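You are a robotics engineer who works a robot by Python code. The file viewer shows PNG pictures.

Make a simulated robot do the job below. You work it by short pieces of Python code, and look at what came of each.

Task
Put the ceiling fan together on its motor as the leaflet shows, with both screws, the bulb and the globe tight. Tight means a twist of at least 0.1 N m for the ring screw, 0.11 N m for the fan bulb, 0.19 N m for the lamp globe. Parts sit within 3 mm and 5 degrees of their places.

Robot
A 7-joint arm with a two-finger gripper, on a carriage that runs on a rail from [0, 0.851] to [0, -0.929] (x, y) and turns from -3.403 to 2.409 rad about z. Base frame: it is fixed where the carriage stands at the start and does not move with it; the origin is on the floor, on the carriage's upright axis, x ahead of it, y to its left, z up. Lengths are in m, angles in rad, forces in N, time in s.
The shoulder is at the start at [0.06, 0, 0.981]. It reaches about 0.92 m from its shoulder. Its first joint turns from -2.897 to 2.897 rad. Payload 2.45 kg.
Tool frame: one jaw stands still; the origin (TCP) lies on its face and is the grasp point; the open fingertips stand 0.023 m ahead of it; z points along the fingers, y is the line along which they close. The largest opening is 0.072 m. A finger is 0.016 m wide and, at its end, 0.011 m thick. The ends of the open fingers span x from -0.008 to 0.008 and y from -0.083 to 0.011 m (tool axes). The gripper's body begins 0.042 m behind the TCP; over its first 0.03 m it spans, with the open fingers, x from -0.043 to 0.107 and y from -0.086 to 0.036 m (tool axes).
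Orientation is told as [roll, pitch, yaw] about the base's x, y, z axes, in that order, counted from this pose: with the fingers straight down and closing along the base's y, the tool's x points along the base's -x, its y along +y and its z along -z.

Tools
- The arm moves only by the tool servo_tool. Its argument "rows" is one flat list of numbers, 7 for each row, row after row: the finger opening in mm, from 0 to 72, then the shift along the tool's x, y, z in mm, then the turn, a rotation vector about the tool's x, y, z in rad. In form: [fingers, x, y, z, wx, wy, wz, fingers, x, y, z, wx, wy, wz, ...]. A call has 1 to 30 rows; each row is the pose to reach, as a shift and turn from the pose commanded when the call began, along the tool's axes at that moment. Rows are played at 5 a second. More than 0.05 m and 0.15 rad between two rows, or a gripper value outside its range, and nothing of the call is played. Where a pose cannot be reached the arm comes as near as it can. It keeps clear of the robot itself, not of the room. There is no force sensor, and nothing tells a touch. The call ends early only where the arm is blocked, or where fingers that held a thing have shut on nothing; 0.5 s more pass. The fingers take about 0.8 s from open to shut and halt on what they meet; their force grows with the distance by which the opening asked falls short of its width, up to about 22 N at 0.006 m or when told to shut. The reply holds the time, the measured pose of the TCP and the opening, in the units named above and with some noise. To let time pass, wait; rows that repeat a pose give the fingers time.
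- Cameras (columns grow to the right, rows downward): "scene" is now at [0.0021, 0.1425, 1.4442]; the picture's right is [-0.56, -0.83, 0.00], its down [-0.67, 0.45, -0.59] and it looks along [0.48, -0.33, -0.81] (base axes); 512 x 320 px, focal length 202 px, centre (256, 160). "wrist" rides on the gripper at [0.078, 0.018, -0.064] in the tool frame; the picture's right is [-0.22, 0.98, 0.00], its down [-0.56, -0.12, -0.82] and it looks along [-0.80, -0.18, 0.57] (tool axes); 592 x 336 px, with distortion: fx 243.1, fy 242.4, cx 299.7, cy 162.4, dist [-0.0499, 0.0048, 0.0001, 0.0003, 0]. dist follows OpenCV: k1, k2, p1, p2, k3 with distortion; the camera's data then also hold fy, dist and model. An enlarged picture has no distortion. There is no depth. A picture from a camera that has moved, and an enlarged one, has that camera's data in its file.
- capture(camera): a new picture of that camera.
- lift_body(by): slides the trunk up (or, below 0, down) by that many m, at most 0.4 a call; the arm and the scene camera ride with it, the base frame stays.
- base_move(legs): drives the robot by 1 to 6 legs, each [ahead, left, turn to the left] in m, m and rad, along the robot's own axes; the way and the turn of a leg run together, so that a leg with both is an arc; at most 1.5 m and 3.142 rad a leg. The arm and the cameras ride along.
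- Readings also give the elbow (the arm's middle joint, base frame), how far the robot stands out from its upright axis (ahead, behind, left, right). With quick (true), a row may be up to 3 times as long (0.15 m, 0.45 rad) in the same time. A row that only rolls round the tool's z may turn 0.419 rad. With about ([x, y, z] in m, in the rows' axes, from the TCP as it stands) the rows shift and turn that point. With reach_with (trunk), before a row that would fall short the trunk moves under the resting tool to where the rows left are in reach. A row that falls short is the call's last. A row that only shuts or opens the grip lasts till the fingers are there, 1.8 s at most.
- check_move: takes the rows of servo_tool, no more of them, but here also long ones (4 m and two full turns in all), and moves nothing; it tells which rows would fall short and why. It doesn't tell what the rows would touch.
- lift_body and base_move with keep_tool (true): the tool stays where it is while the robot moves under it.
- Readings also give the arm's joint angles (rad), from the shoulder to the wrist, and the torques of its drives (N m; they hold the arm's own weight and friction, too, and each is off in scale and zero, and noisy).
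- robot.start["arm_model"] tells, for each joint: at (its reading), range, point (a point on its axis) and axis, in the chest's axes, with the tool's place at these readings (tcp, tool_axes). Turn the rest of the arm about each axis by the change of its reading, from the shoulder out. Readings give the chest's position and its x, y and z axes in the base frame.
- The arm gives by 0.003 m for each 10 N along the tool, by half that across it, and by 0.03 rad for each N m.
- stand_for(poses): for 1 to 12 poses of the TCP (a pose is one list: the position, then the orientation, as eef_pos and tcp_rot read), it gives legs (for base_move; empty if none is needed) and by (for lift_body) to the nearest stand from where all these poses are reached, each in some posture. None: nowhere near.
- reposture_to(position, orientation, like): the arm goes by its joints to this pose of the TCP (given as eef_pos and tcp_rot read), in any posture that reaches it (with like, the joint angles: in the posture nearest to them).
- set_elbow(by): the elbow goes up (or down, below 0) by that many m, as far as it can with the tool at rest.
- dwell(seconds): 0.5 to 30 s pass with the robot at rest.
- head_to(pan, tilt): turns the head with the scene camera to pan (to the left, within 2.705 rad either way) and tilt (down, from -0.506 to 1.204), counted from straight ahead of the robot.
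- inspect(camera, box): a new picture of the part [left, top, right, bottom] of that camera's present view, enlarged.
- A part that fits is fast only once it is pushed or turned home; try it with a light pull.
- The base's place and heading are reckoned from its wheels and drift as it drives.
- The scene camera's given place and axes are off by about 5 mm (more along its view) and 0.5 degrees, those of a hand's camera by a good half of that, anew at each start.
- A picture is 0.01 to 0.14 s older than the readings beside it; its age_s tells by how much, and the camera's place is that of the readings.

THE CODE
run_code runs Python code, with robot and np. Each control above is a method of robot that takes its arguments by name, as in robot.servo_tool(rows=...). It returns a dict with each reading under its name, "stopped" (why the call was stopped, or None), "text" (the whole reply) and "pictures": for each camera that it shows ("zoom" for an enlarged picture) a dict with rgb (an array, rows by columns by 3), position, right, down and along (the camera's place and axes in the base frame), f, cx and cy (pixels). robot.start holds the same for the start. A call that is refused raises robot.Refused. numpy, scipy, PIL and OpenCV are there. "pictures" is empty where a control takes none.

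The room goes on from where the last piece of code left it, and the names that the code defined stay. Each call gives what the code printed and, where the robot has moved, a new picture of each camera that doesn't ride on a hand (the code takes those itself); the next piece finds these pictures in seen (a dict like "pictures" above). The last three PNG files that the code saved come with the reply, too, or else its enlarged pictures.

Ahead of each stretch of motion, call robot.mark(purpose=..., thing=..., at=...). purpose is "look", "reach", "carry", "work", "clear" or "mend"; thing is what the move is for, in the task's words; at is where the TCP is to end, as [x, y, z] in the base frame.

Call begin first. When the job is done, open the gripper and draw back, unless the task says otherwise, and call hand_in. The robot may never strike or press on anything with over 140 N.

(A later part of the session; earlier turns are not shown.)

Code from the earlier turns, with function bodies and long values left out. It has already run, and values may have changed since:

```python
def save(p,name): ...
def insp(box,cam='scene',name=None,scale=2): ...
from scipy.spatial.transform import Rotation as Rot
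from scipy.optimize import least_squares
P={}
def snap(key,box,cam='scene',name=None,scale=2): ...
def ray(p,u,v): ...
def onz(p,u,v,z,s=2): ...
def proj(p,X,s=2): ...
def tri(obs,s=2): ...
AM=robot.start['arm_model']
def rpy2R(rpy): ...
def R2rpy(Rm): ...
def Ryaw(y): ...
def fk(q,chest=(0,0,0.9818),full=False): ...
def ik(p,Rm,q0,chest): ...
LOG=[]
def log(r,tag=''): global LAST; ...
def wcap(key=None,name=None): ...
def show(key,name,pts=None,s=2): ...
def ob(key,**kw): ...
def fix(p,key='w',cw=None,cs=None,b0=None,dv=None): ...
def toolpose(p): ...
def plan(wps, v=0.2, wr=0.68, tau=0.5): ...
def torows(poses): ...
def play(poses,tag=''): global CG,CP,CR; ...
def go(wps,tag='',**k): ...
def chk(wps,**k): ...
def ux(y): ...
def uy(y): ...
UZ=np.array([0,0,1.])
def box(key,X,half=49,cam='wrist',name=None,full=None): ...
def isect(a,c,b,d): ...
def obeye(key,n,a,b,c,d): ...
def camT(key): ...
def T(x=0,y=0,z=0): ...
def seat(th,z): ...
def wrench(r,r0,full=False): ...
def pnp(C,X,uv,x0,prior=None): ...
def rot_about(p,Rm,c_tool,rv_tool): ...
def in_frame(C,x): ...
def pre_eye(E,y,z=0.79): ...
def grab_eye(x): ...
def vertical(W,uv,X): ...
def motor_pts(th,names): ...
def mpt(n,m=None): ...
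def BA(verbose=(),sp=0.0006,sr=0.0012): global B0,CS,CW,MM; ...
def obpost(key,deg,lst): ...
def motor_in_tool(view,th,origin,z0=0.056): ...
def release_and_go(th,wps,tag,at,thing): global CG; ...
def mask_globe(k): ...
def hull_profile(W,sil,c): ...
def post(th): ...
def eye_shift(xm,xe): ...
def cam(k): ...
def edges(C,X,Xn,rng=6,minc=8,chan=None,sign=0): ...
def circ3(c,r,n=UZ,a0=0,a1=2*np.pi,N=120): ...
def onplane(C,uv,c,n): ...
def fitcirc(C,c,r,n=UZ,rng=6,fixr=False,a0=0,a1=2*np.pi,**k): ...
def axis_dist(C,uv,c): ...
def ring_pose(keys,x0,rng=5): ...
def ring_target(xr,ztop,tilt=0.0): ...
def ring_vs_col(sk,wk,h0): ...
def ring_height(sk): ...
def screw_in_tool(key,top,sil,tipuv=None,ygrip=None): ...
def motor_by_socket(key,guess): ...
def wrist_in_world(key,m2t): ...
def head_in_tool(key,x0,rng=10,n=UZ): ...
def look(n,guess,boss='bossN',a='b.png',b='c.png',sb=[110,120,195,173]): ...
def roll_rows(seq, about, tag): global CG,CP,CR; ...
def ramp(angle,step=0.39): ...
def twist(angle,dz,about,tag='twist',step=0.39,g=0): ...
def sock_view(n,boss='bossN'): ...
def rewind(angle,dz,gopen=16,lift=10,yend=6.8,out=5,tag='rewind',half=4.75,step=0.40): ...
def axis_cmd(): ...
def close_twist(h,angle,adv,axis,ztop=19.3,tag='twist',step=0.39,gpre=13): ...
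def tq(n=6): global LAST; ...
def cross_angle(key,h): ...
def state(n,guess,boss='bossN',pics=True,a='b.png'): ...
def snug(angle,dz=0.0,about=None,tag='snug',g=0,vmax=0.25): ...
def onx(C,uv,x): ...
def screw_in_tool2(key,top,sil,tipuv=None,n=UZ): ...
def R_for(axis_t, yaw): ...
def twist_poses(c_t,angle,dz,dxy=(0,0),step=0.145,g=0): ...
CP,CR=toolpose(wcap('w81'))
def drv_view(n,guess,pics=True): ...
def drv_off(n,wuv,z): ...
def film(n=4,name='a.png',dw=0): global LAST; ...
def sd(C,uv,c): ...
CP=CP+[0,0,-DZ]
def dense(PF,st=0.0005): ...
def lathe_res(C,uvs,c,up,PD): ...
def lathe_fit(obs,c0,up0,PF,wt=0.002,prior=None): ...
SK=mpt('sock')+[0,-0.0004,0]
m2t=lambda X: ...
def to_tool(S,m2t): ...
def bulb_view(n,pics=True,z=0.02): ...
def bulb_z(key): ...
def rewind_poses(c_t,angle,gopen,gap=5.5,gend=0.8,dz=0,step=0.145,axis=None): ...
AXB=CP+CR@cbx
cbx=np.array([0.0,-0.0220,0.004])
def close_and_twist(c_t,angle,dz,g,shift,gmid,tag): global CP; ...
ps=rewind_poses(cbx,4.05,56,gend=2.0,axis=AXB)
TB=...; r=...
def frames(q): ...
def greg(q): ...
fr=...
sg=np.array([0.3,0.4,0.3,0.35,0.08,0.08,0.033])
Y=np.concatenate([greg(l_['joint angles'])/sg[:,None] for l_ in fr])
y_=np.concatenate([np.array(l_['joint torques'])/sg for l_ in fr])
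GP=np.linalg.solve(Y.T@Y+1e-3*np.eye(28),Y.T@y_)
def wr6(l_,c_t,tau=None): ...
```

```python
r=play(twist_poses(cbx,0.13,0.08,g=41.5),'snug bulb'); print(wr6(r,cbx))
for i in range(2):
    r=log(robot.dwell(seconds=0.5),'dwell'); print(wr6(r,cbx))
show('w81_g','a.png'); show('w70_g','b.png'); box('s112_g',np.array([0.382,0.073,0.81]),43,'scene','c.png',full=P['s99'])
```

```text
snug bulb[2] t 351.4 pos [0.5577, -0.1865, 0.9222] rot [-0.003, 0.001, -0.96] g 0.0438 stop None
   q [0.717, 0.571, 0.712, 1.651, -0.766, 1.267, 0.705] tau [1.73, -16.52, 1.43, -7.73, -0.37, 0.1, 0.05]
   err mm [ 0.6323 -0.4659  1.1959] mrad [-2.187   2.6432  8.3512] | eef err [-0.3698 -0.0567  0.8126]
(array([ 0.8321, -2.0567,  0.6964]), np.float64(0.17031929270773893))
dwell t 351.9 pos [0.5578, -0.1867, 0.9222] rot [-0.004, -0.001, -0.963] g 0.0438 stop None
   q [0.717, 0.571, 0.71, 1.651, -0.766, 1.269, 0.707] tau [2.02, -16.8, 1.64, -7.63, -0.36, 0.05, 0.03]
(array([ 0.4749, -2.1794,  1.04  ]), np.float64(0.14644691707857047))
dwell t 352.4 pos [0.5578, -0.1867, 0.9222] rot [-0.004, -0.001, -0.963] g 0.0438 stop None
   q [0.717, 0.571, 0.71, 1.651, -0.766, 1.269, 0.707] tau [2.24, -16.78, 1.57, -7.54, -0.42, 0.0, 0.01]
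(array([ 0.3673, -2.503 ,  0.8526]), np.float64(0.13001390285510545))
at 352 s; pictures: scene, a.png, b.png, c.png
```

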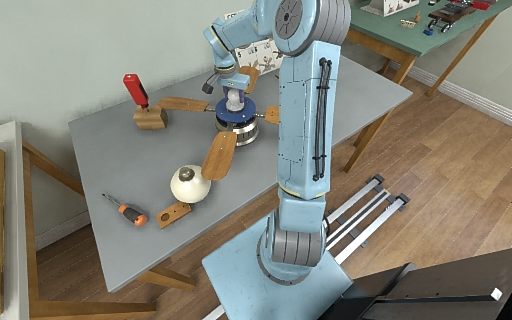

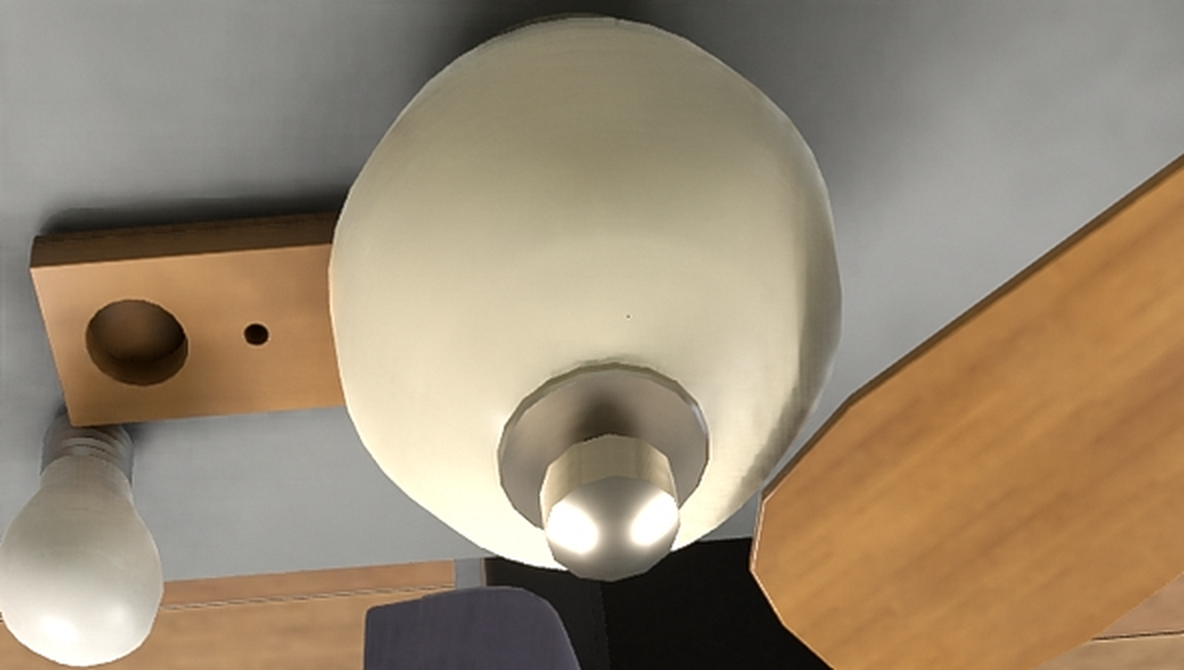

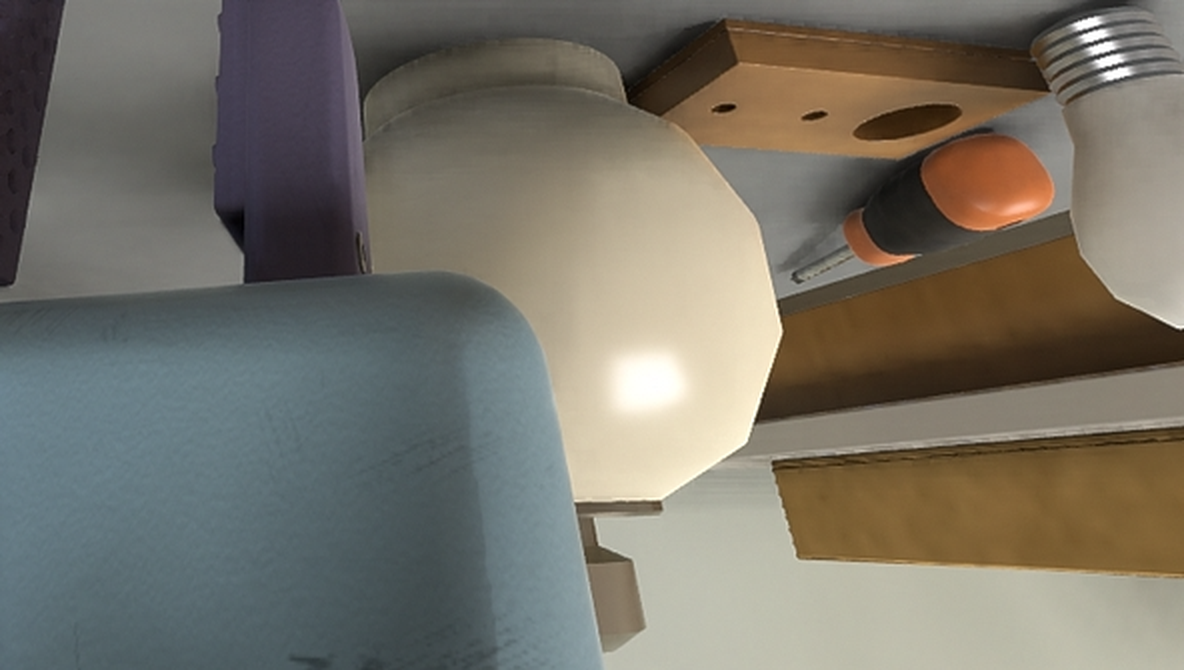

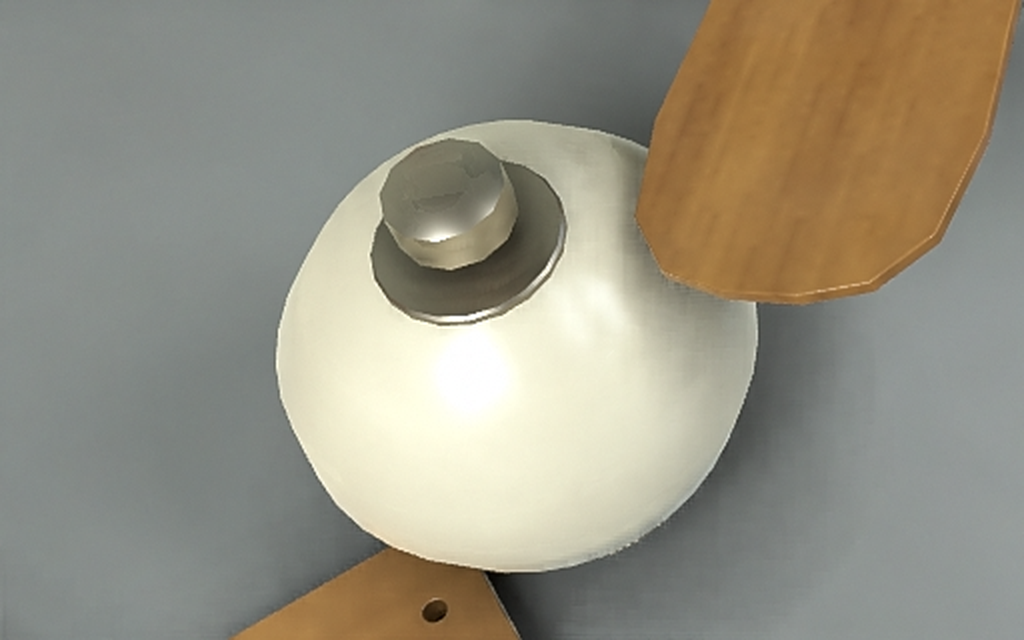

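```python
r=play([(CP,CR,38),(CP,CR,38)]+twist_poses(cbx,0.22,0.1,g=38),'snug bulb'); print(wr6(r,cbx))
for i in range(2):
    r=log(robot.dwell(seconds=0.5),'dwell'); print(wr6(r,cbx))
bulb_view(113)
```

```text
snug bulb[5] t 354.1 pos [0.5619, -0.1922, 0.9213] rot [-0.004, -0.001, -1.168] g 0.0438 stop None
   q [0.686, 0.565, 0.654, 1.635, -0.733, 1.265, 0.878] tau [1.14, -18.39, 2.8, -7.5, 0.65, 0.29, 0.31]
   err mm [ 0.2563 -1.2981  0.6997] mrad [-2.7481  2.2731 16.297 ] | eef err [ 1.5428 -1.5024  0.0126]
(array([-0.3835,  1.0149,  3.1466]), np.float64(0.3625018785635706))
dwell t 354.6 pos [0.5619, -0.1922, 0.9213] rot [-0.003, 0.0, -1.172] g 0.0438 stop None
   q [0.686, 0.565, 0.654, 1.635, -0.733, 1.265, 0.881] tau [1.05, -18.46, 2.77, -8.23, 0.41, 0.29, 0.29]
(array([0.5733, 0.5845, 4.0998]), np.float64(0.35849454185829555))
dwell t 355.1 pos [0.5619, -0.1922, 0.9213] rot [-0.003, 0.0, -1.174] g 0.0438 stop None
   q [0.686, 0.565, 0.654, 1.635, -0.733, 1.265, 0.881] tau [1.12, -18.59, 3.04, -8.37, 0.41, 0.28, 0.25]
(array([0.6101, 0.5943, 4.5951]), np.float64(0.31848921786924245))
socket by kinematics [  1.9273 -21.7649  36.6813]
at 355 s; pictures: scene, b.png, c.png
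```

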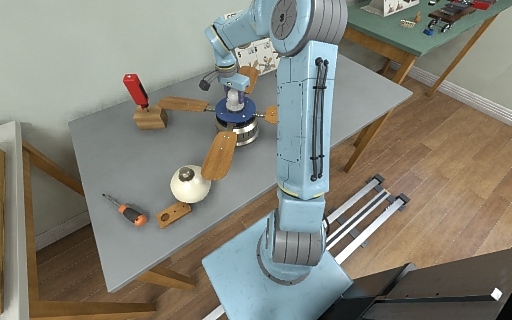

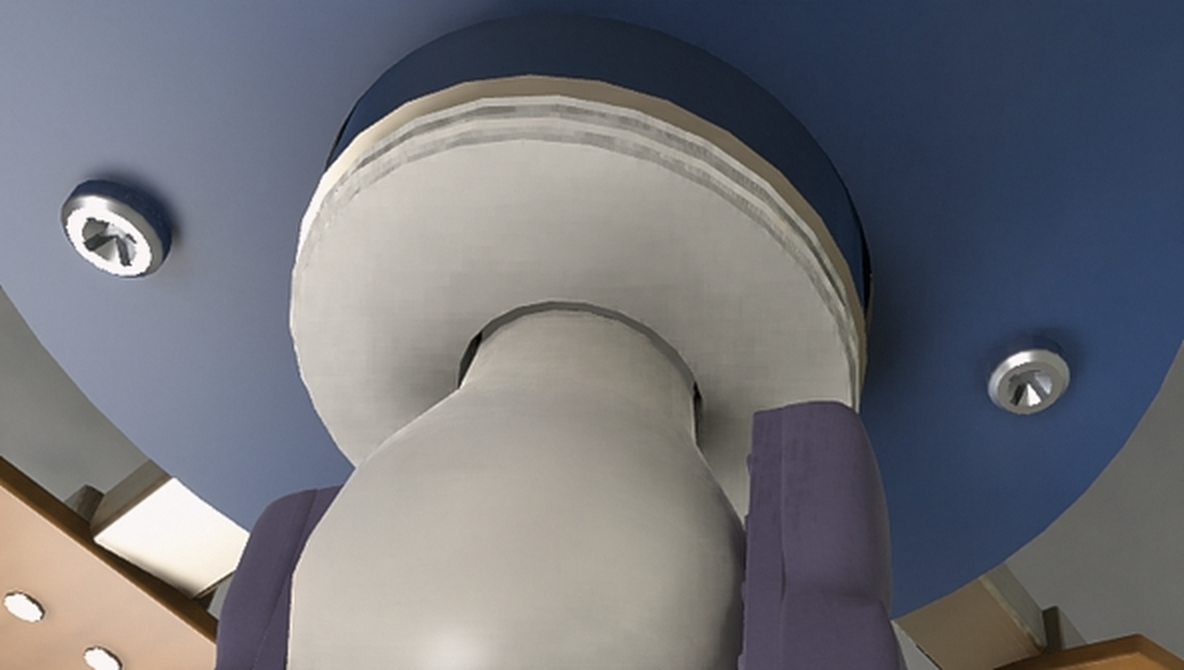

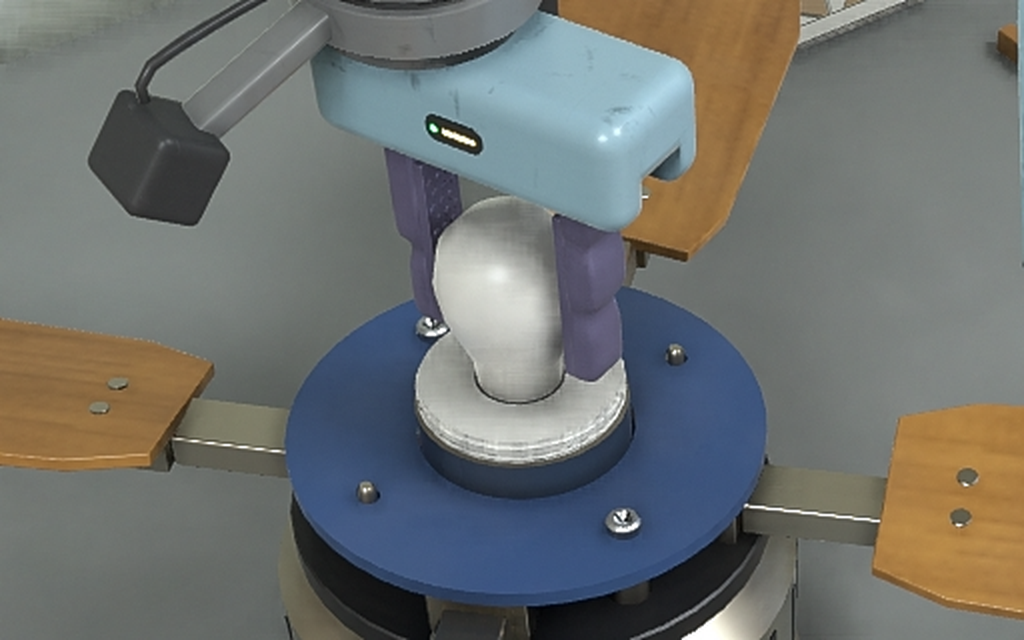

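```python
pairs={'w82_g':[((293,300),(863,280)),((576,527),(720,503)),((594,583),(740,560)),((517,485),(749,460))],'w81_g':[((330,280),(842,310)),((540,500),(676,480)),((498,455),(710,440))],'s112_g':[((277,355),(758,330)),((380,200),(513,188)),((371,255),(566,228))]}
L=[(cam(k),x_) for k,v in pairs.items() for x_ in v if x_]
s=least_squares(lambda c:[500*(sd(C,a_,c)+sd(C,b_,c)) for C,(a_,b_) in L],[0.382,0.073],x_scale=0.001); GC=np.r_[s.x,0.7395]; print(GC,s.fun.round(2))
f2=lambda t:(float(t[0]),round(1000*(float(t[1])-0.7395),1))
for k,v in pairs.items(): print(k,[(f2(axis_dist(cam(k),x_[0],GC)),f2(axis_dist(cam(k),x_[1],GC))) for x_ in v])
print([f2(axis_dist(cam('w70_g'),uv,GC)) for uv in [(622,70),(627,102),(680,125),(757,213),(783,331),(747,443),(663,500),(662,512),(595,520),(596,547),(632,560),(645,628),(605,651)]])
print([f2(axis_dist(cam('w82_g'),uv,GC)) for uv in [(342,122),(312,190),(333,415),(443,505),(650,45),(797,135),(829,408),(670,608)]])
# blade tip corners
for a_,b_ in [((829,437),(636,216)),((851,491),(661,271))]:
    X,e=tri([(cam('w82_g'),*a_),(cam('s112_g'),*b_)]); print(X,e)
S=cam('s112_g'); BO=np.array([onz(S,*uv,0.855) for uv in [(708,0),(655,125),(636,216),(661,271),(735,295),(800,300),(878,288),(940,240)]]); print(BO,1000*np.linalg.norm((BO-GC)[:,:2],axis=1),np.degrees(np.arctan2(*(BO-GC)[:,1::-1].T)))
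S=cam('s93_b'); HC=np.array([onz(S,*uv,0.758) for uv in [(468,176),(810,122),(690,37),(778,62)]]); print(HC)
box('w113_g',GC+[0,0,0.08],60,name='a.png') if False else None
show('w113','a.png')
```

```text
[0.3802 0.0729 0.7395] [ 1.62 -0.12  0.16  0.19  1.51  0.12 -0.05  3.02  0.35  0.01]
w82_g [((61.44, 46.4), (58.19, 79.0)), ((14.54, 118.3), (14.78, 119.7)), ((14.69, 131.9), (14.38, 133.2)), ((23.69, 105.7), (23.31, 111.7))]
w81_g [((60.96, 45.0), (57.95, 87.0)), ((15.38, 120.2), (15.14, 121.1)), ((23.85, 104.5), (23.95, 111.4))]
s112_g [((51.78, 115.9), (57.82, 25.4)), ((13.8, 144.2), (14.49, 125.5)), ((21.82, 127.4), (21.85, 101.3))]
[(38.05, -0.3), (37.2, 9.7), (48.74, 20.1), (60.0, 47.4), (57.69, 75.1), (43.83, 97.8), (23.24, 108.7), (22.45, 111.1), (7.32, 112.4), (6.42, 117.9), (13.79, 120.6), (13.65, 133.5), (4.26, 137.9)]
[(38.0, -6.9), (49.97, 13.4), (58.98, 80.5), (40.36, 107.7), (38.14, -2.1), (58.89, 38.2), (41.75, 105.2), (1.85, 140.4)]
[0.367  0.035  0.8463] [np.float64(0.51), np.float64(0.51)]
[0.3462 0.0374 0.8499] [np.float64(0.71), np.float64(0.71)]
[[ 0.4115 -0.0098  0.855 ]
 [ 0.3832  0.02    0.855 ]
 [ 0.361   0.0364  0.855 ]
 [ 0.3429  0.0386  0.855 ]
 [ 0.3262  0.0269  0.855 ]
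 [ 0.3157  0.0146  0.855 ]
 [ 0.3075 -0.0026  0.855 ]
 [ 0.3106 -0.022   0.855 ]] [ 88.4998  53.0247  41.3253  50.7765  71.0051  86.992  104.8111 117.7084] [ -69.2979  -86.8206 -117.783  -137.3672 -139.5815 -137.9111 -133.9063 -126.2541]
[[0.3715 0.2106 0.758 ]
 [0.322  0.1111 0.758 ]
 [0.3714 0.1311 0.758 ]
 [0.3463 0.1107 0.758 ]]
at 355 s; pictures: a.png
```

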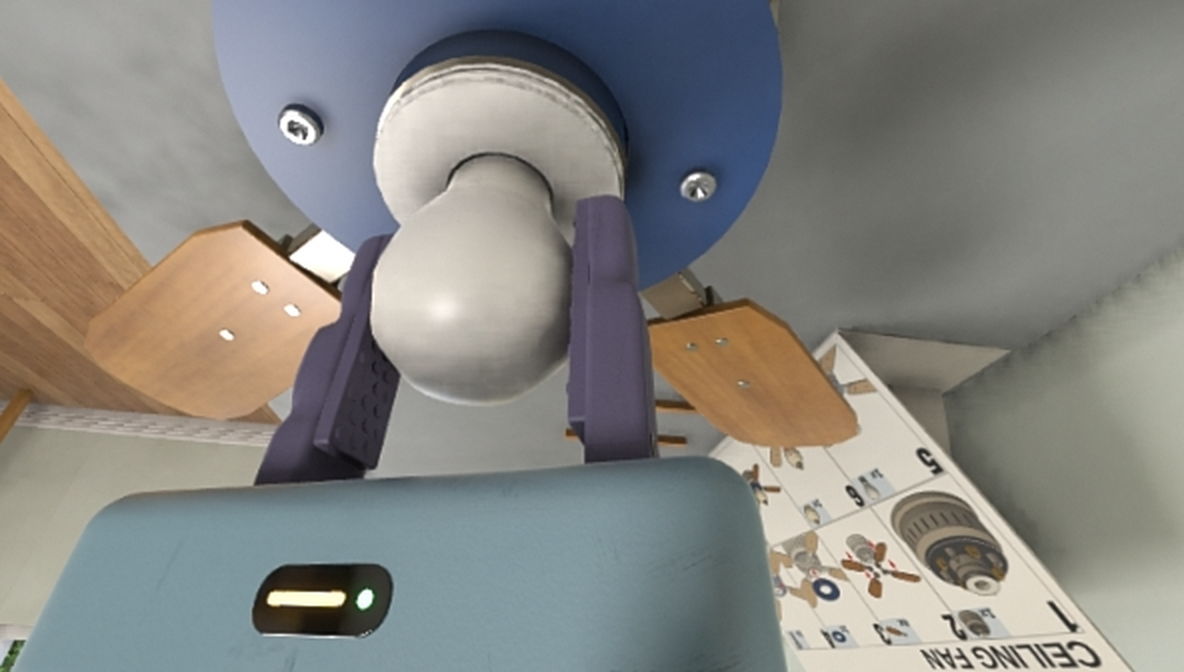

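```python
GPF=np.array([(38,0),(38,10),(49,20),(60.5,47),(58.5,75),(44.5,98),(23.7,108.7),(23.6,111.2),(7.5,111.3),(7.5,118),(14.6,120.3),(14.6,133.3),(8,137.5),(0.01,139)])/1000
Rg=Ryaw(np.radians(90)); GC=np.array([0.381,0.073,0.7395]); gg=np.r_[GC[:2],0.878]+0.0145*Rg[:,1]; preg=gg+0.009*Rg[:,1]+[0,0,0.036]
up_=np.r_[T(0,5.5,0)[:2],0.982]
robot.mark(purpose='clear',thing='fan bulb',at=up_.tolist())
CG=56; ps=[(CP,CR,56)]+plan([(T(0,5,-3),CR,56,0.04),(up_,CR,56,0.12)],tau=0.3)
r=play(ps,'release bulb'); bulb_view(114,False); show('s114_m','c.png')
try: bulb_z('s114_m')
except Exception as e: print(e)
wps=[(preg+[0,0,0.03],Ryaw(np.radians(72)),48),(preg,Rg,48,0.08)]
t_=chk(wps)
if 'every row' in t_:
    robot.mark(purpose='reach',thing='lamp globe',at=gg.tolist())
    r=go(wps,'to globe'); wcap('w115','a.png'); snap('w115_g',[150,20,350,134],'wrist','b.png')
```

```text
release bulb[6] t 357.1 pos [0.5652, -0.1898, 0.9835] rot [-0.003, -0.001, -1.187] g 0.0559 stop None
   q [0.679, 0.518, 0.67, 1.506, -0.756, 1.466, 0.784] tau [1.11, -16.61, 2.48, -7.58, 0.03, 0.19, -0.15]
   err mm [-0.0413 -1.3035  0.7812] mrad [-1.4219  2.4753 -1.1666] | eef err [-0.2581 -1.1595  1.5   ]
socket by kinematics [  1.5209 -26.3346  98.1193]
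s114_m sock [ 0.5398 -0.1986  0.8851] top px [501.3142 196.2776] equator z 0.9203 bottom 0.8628
23 rows; every row is in reach
to globe[23] t 361.9 pos [0.3586, 0.0734, 0.9157] rot [0.003, -0.001, 1.569] g 0.0501 stop None
   q [0.815, 0.396, 1.499, 2.288, -0.794, 1.045, -0.85] tau [0.94, -6.59, 2.45, -6.16, -0.12, -0.11, -0.11]
   err mm [ 0.6381 -0.4675  2.5774] mrad [ 1.3775  1.7146 -3.1772] | eef err [1.1 0.4 1.7]
at 362 s; pictures: scene, c.png, a.png, b.png
```

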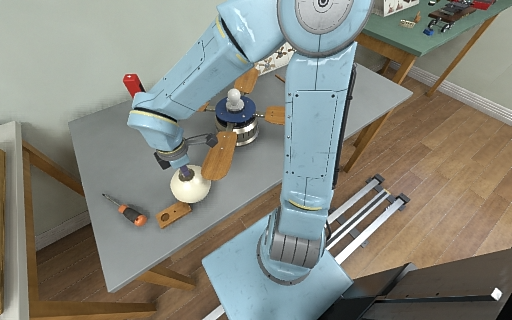

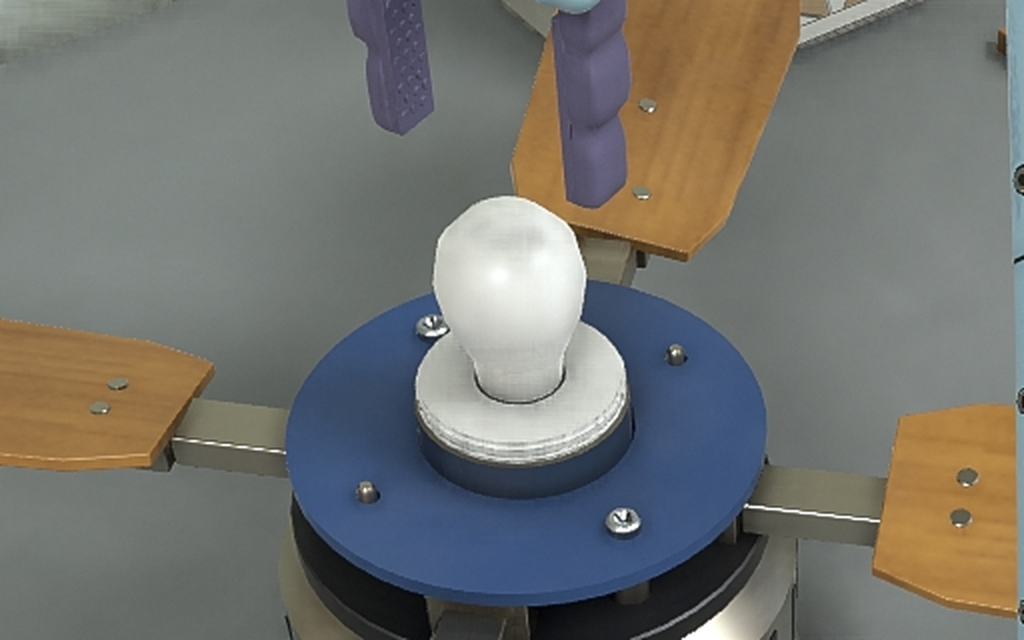

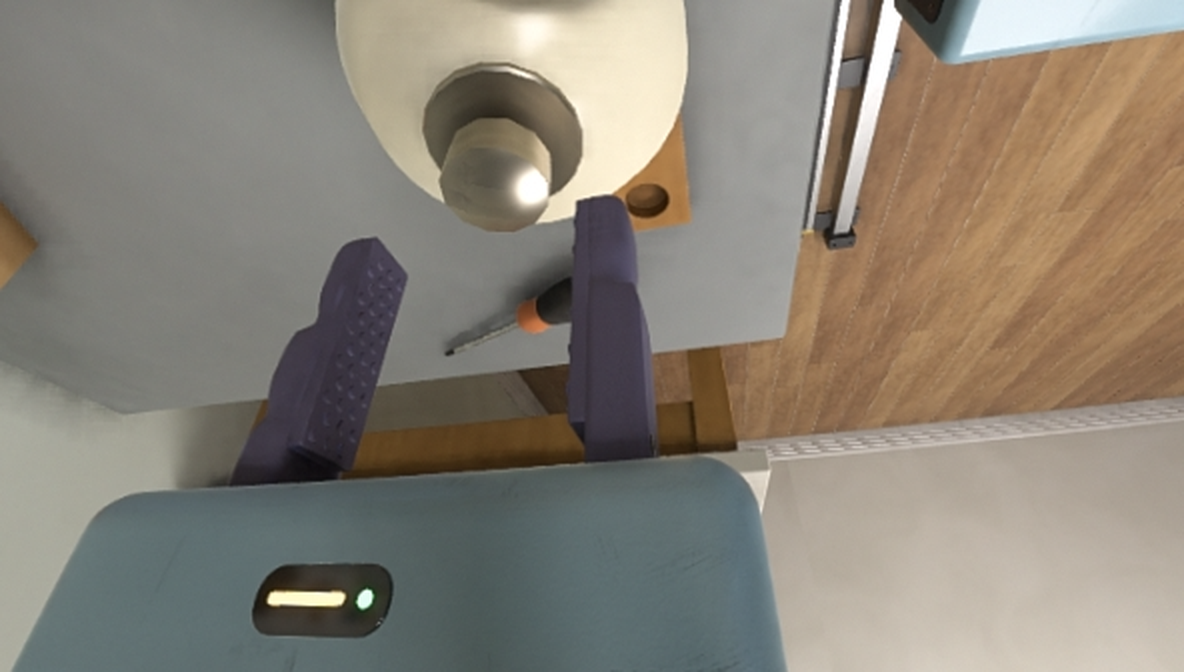

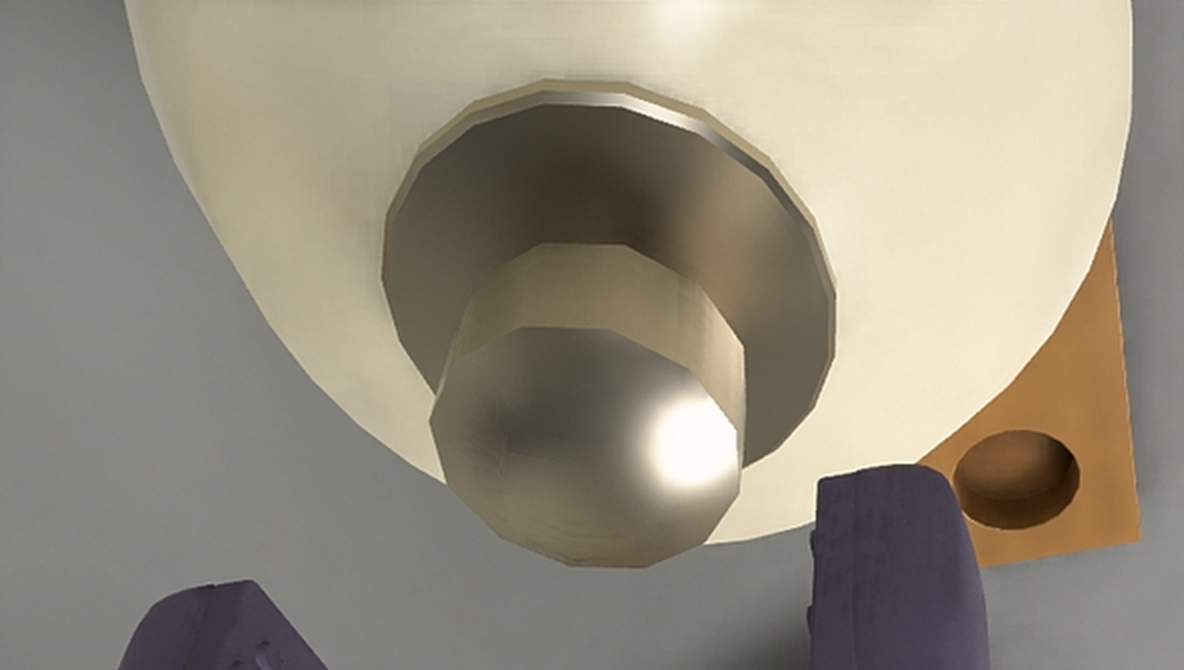

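```python
C=camT('w115_g'); tp,tR=toolpose(P['w115_g']); tp=(tp+np.array(LAST['eef_pos']))/2; n_=tR.T@(-UZ)
top=np.array([(456,359),(522,327),(608,329),(690,369),(737,432),(738,494),(707,543),(648,568),(572,566),(500,537),(447,484),(430,420)])
botv=np.array([(480,274),(542,243),(624,245),(700,284),(745,347)])
g=tR.T@(GC+[0,0,0.1333]-tp); X=onplane(C,top/2,g,n_); ck=X.mean(0); print(1000*g,1000*ck,1000*np.linalg.norm(X-ck,axis=1),np.degrees(np.arctan2((X-ck)[:,1],(X-ck)[:,0]))%30)
Xb=onplane(C,botv/2,g+0.013*n_,n_); print(1000*(Xb-X[:5]))
print(tp+tR@ck)
uv=[(140,70),(178,166),(272,330),(313,382),(365,428),(1132,50),(1130,130),(1092,266),(1050,333),(990,400),(770,538)]
lathe_fit([(C,uv)],ck+0.1333*n_,-n_,GPF); print(1000*(ck+0.1333*n_),lathe_res(C,uv,ck+0.1333*n_,-n_,dense(GPF)))
```

```text
[ -0.0461 -22.7051  43.2999] [ -1.195  -25.16    43.2973] [15.3037 15.1273 15.1223 15.1479 15.1619 14.9781 15.3084 15.2534 15.1462 15.2243 15.2201 15.1621] [ 0.6818 29.4113 28.8355 29.7731  0.6257  0.3655 29.6707 28.5246 29.4894 29.8019  0.2769  0.186 ]
[[ 0.2453  0.1009 12.9999]
 [ 0.1679 -0.0137 12.9998]
 [ 0.1494  0.0723 13.    ]
 [ 0.272   0.0072 12.9997]
 [ 0.2838  0.1056 12.9998]]
[0.3835 0.0741 0.8728]
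c [  0.315  -24.7229 174.8849] up [-0.0018  0.0016 -1.    ] res [-0.  -0.1  0.1  0.1 -0.2 -0.1  0.1  0.2 -0.2 -0.3  0.3  0.  -0. ]
[ -1.0117 -25.3888 176.5969] [ 0.5637  0.354   0.4893  0.4453  0.0303  0.7021  0.8021  0.6697  0.1579 -0.0299  0.5046]
at 362 s; pictures: none, as the robot has not moved
```

```python
ckw=T(-0.1,-24.6,42.0); Rg=Ryaw(np.radians(105.3))
p=ckw-Rg@np.array([0,-0.0178,0.0048])
r=go([(p+0.003*Rg[:,1]+[0,0,0.014],Rg,43,0.08),(p,Rg,38,0.04)],'around knob',tau=0.4); r0=LAST
wcap('w116','a.png'); snap('w116_g',[150,60,350,174],'wrist','b.png')
```

```text
around knob[6] t 363.6 pos [0.3655, 0.0677, 0.8788] rot [0.004, -0.001, 1.832] g 0.0387 stop None
   q [0.703, 0.504, 1.393, 2.327, -0.948, 0.991, -0.955] tau [1.49, -9.6, 3.6, -5.44, -0.02, -0.17, -0.06]
   err mm [ 1.2701 -1.9453  1.4673] mrad [ 0.6371  4.6244 -6.0848] | eef err [ 0.5691 -0.7031  2.    ]
at 364 s; pictures: scene, a.png, b.png
```

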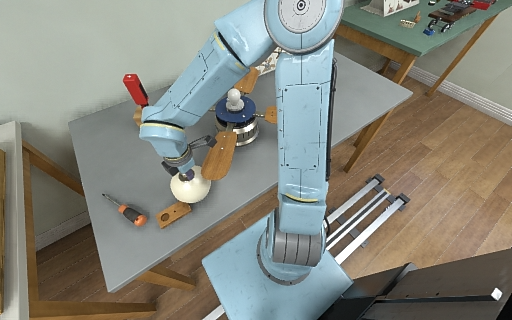

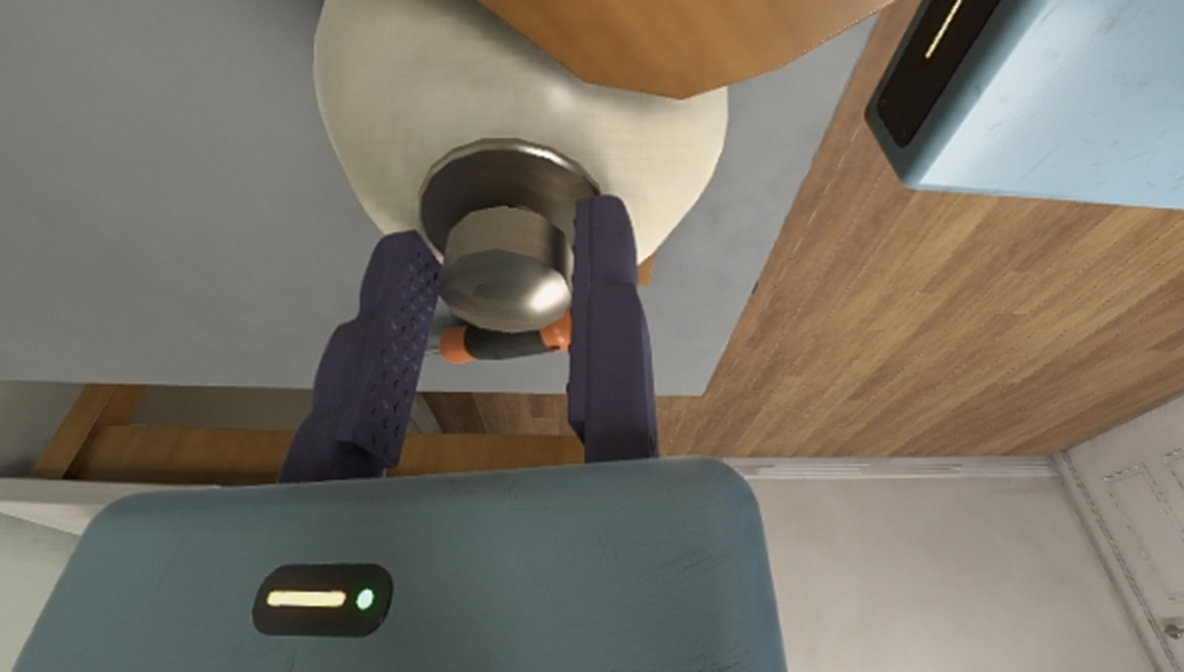

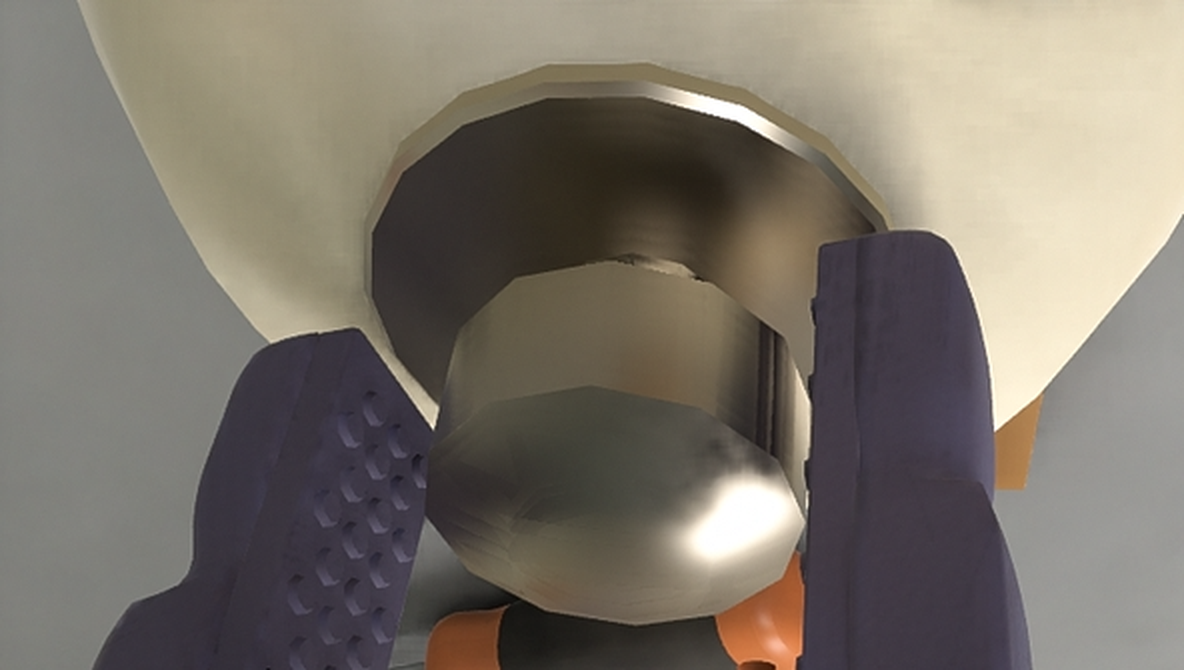

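```python
def knob_pose(key,top,bot,k0,x0,n0=None,wt=0.003):
    # vertices k0.. in order, 30 deg apart; returns top centre, axis (down), turn
    C=camT(key)
    def f(x):
        R_=Rot.from_rotvec([x[3],x[4],0]).as_matrix(); res=[]
        for L_,h_ in((top,0),(bot,0.0128)):
            for k,uv in L_:
                a_=np.radians(k0+30*k)+x[5]; res+=list(proj(C,x[:3]+R_@[0.015*np.cos(a_),0.015*np.sin(a_),h_])[0]-uv)
        if n0 is not None: res+=list((R_[:2,2]-n0[:2])/wt)
        return res
    s=least_squares(f,np.r_[x0,0,0,0],x_scale=[1e-3]*3+[0.01]*3); a_=Rot.from_rotvec([s.x[3],s.x[4],0]).as_matrix()[:,2]
    print('knob',1000*s.x[:3],'axis',a_,'turn',np.degrees(s.x[5]).round(1),'res',np.abs(s.fun).max().round(1)); return s.x[:3],a_
tp,tR=toolpose(P['w116_g']); n_=tR.T@(-UZ); print(n_)
ck,ak=knob_pose('w116_g',list(enumerate([(428,455),(487,404),(591,386),(704,411),(779,461),(804,527)])),[(0,(459,331)),(1,(514,279)),(2,(609,260)),(3,(712,283)),(4,(784,337))],-45,[0,-0.0178,0.005],n_)
```

```text
[ 0.0018 -0.0043  1.    ]
knob [  0.2732 -16.8869   4.1373] axis [ 0.0056 -0.0053  1.    ] turn -0.0 res 3.3
at 364 s; pictures: none, as the robot has not moved
```

```python
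p=T(0.2,-2.6,0)
r=play([(T(0.1,-1.5,0),CR,35),(p,CR,32),(p,CR,0),(p,CR,0)],'grip knob'); print(wrench(r,r0))
wcap('w117','a.png'); snap('w117_g',[150,60,350,174],'wrist','b.png'); box('s117_g',np.array([0.382,0.073,0.81]),43,'scene','c.png',full=P['s99'])
```

```text
grip knob[4] t 364.7 pos [0.3686, 0.0679, 0.8785] rot [0.003, -0.001, 1.84] g 0.0291 stop None
   q [0.698, 0.51, 1.388, 2.32, -0.953, 0.995, -0.963] tau [1.2, -9.56, 3.09, -5.54, -0.03, 0.0, -0.08]
   err mm [ 0.4669 -1.266   3.1701] mrad [0.7174 3.2809 3.0067] | eef err [ 1.1085 -0.9962  1.7   ]
[-0.1175 -0.9314  0.3006]
at 365 s; pictures: scene, a.png, b.png, c.png
```

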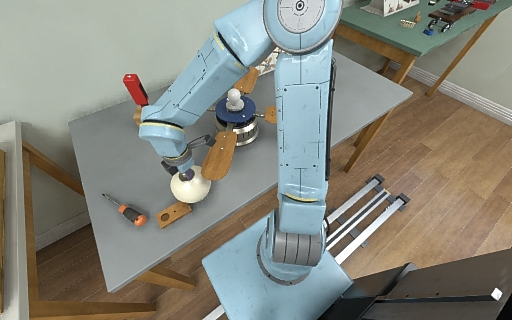

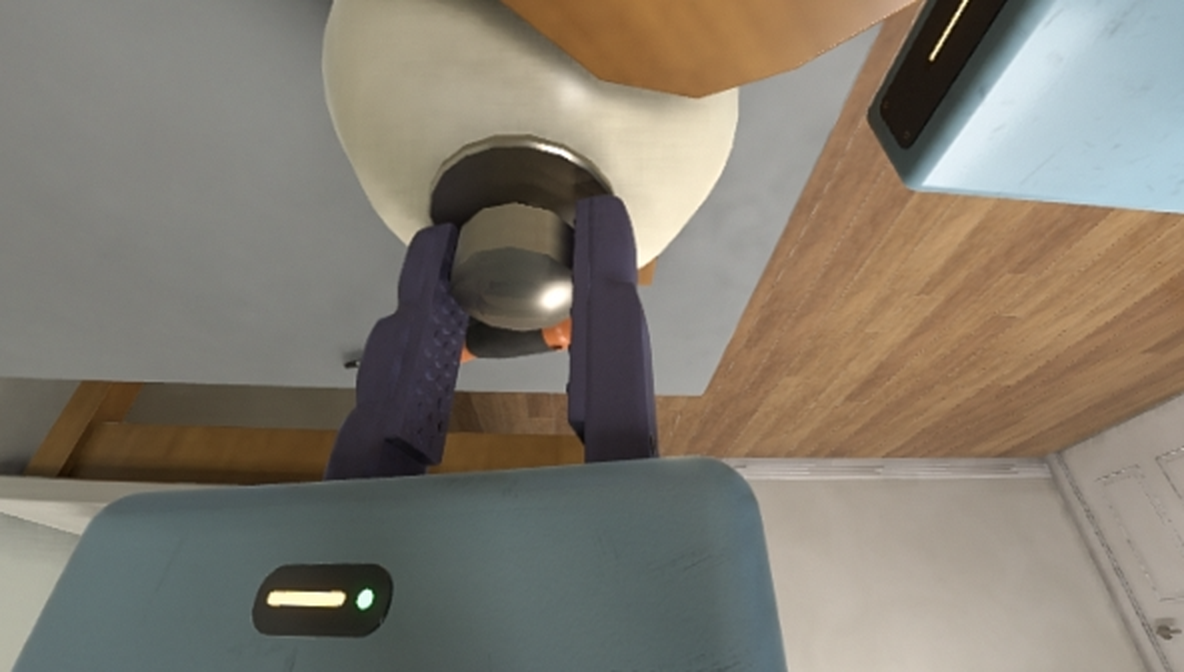

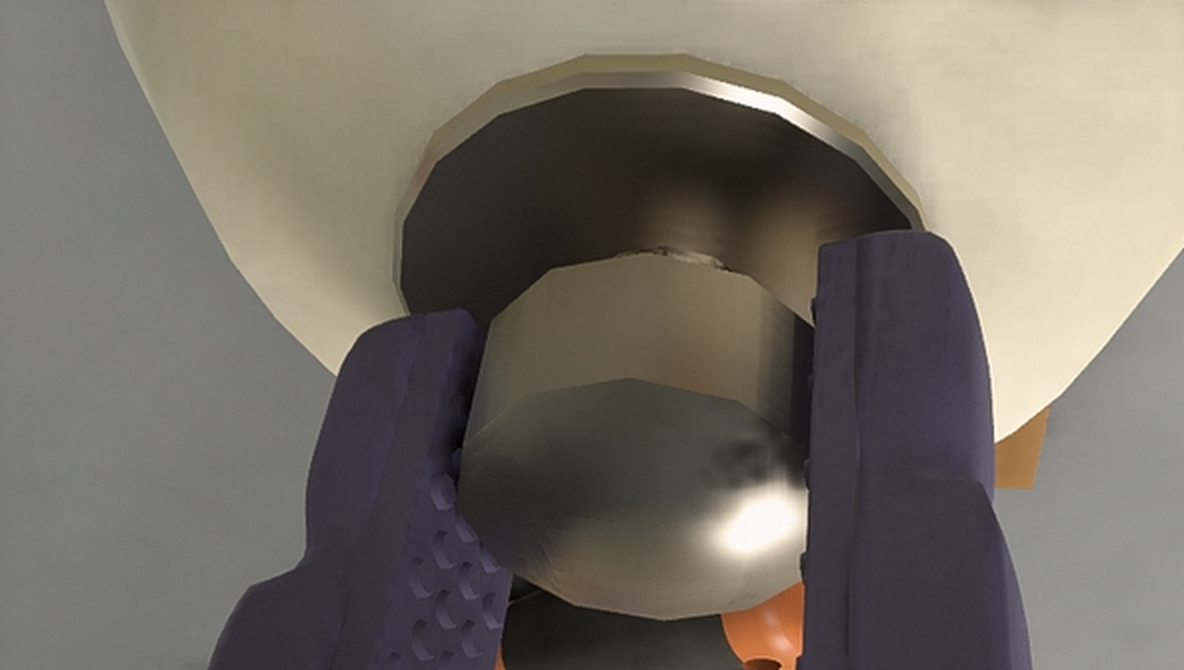

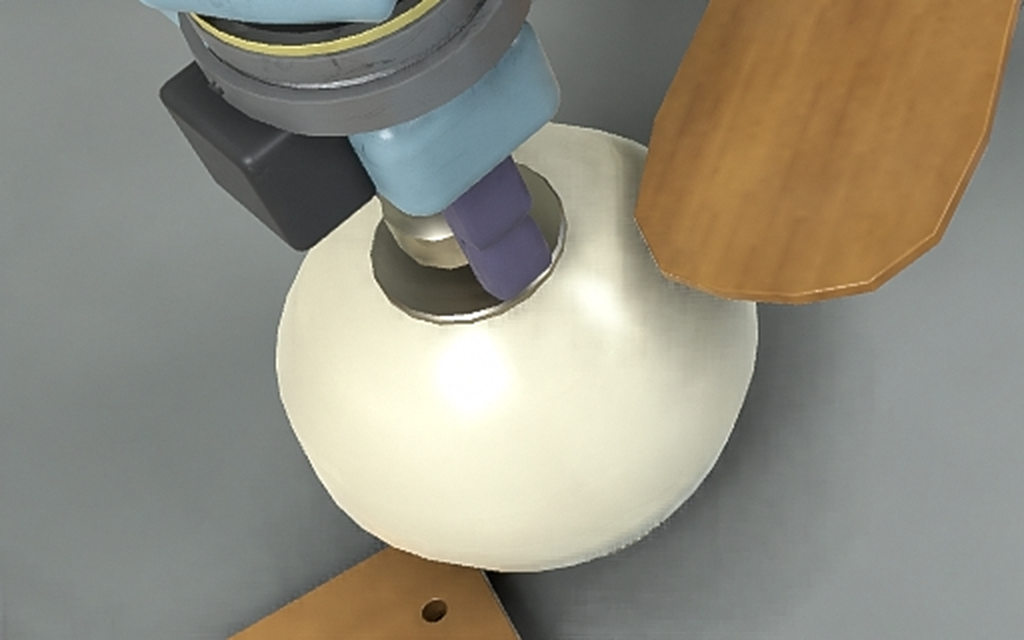

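```python
tp,tR=toolpose(P['w117_g']); n_=(tR.T@(-UZ)+rpy2R(LAST['tcp_rot']).T@(-UZ))/2; print(n_)
ck,ak=knob_pose('w117_g',list(enumerate([(462,449),(523,398),(628,378),(742,402)])),[(0,(490,322)),(1,(547,270)),(2,(643,252)),(3,(748,274))],-45,[0,-0.0145,0.005],n_,0.001)
gbot=ck+0.1333*ak; Rm_=R_for(ak,np.radians(158)); pg=np.r_[SK[:2],0.956]-Rm_@gbot; print(pg,1000*gbot)
D=lambda x,y,z:CP+np.array([x,y,z])/1000
wps=[(D(3,0.2,2.2),CR,0,0.012),(D(16,1.2,4),CR,0,0.03),(D(50,15,12),CR,0,0.06),(np.r_[D(52,15,0)[:2],1.025],CR,0,0.15),(np.array([0.487,-0.09,1.105]),R_for(ak,np.radians(135)),0,0.15),(pg+[0,0,0.007],Rm_,0,0.13),(pg,Rm_,0,0.04)]
t_=chk(wps,tau=0.4); ps=plan(wps,tau=0.4); print(np.array([p_+R_@gbot for p_,R_,g_ in ps]))
```

```text
[ 0.0013 -0.003   1.    ]
knob [  1.4677 -13.2916   2.9936] axis [ 0.002  -0.0032  1.    ] turn -1.0 res 2.8
[ 0.5337 -0.2102  1.0923] [  1.7359 -13.7203 136.2926]
27 rows; would fall short: row 24, 25, 26, 27 (row 24: joint 7 at its end (1 is at the shoulder); short by 0.007 m and 0.035 rad; another posture of the arm reaches the last pose; with reach_with the robot looks for a place from which the rows are in reach)
[[ 0.3816  0.0709  0.7408]
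 [ 0.3832  0.071   0.7418]
 [ 0.3866  0.0712  0.7429]
 [ 0.3917  0.0716  0.7438]
 [ 0.399   0.0732  0.7451]
 [ 0.4082  0.0765  0.7471]
 [ 0.419   0.0809  0.7497]
 [ 0.4275  0.0843  0.7567]
 [ 0.4314  0.0858  0.776 ]
 [ 0.432   0.0858  0.8056]
 [ 0.4324  0.0858  0.8341]
 [ 0.4328  0.0858  0.8624]
 [ 0.4362  0.0781  0.8867]
 [ 0.4436  0.0595  0.9013]
 [ 0.4531  0.0349  0.9131]
 [ 0.4622  0.0115  0.9243]
 [ 0.4711 -0.0118  0.9354]
 [ 0.4805 -0.0365  0.9472]
 [ 0.4893 -0.06    0.9583]
 [ 0.498  -0.083   0.9658]
 [ 0.5067 -0.1066  0.9674]
 [ 0.5149 -0.1287  0.9664]
 [ 0.5234 -0.1521  0.9652]
 [ 0.5314 -0.1743  0.9642]
 [ 0.5376 -0.1916  0.9617]
 [ 0.5401 -0.1984  0.9578]
 [ 0.5401 -0.1984  0.956 ]]
at 365 s; pictures: scene
```

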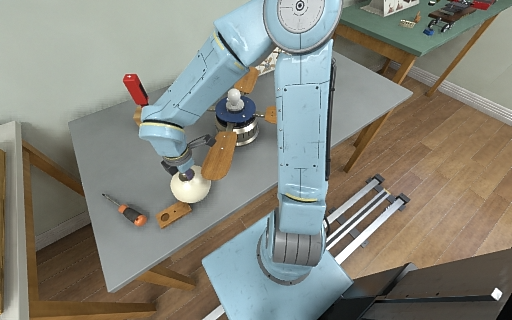

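```python
ck=np.array([0.0002,-0.0145,0.0043]); ak=np.array([0.0015,-0.003,1.]); gbot=ck+0.1333*ak
Rm_=R_for(ak,np.radians(140)); pg=np.r_[SK[:2],0.955]-Rm_@gbot
wps=wps[:4]+[(np.array([0.487,-0.09,1.105]),R_for(ak,np.radians(125)),0,0.15),(pg+[0,0,0.007],Rm_,0,0.13),(pg,Rm_,0,0.04)]
t_=chk(wps,tau=0.4)
if 'every row' in t_:
    robot.mark(purpose='carry',thing='lamp globe',at=(pg-[0,0,0.073]).tolist())
    r=go(wps,'carry globe',tau=0.4); r0=LAST; print(wr6(r,ck))
    wcap('w118','a.png'); snap('w118_g',[150,60,350,174],'wrist','b.png'); box('s118_m',SK+[0,0,0.08],75,'scene','c.png',full=P['s99'])
```

```text
27 rows; every row is in reach
carry globe[27] t 370.4 pos [0.532, -0.2118, 1.093] rot [0.001, 0.0, 2.441] g 0.0291 stop None
   q [1.047, 0.649, 1.382, 1.333, -1.314, 2.026, -2.906] tau [1.07, -15.43, 5.37, -7.08, 0.24, -0.03, -0.06]
   err mm [ 1.0577 -2.0541  0.3696] mrad [-0.8651 -1.9594 -2.1442] | eef err [ 1.3969 -2.4057  0.3555]
(array([-0.1785,  0.1162,  1.642 ]), np.float64(0.013640498991957056))
at 370 s; pictures: scene, a.png, b.png, c.png
```

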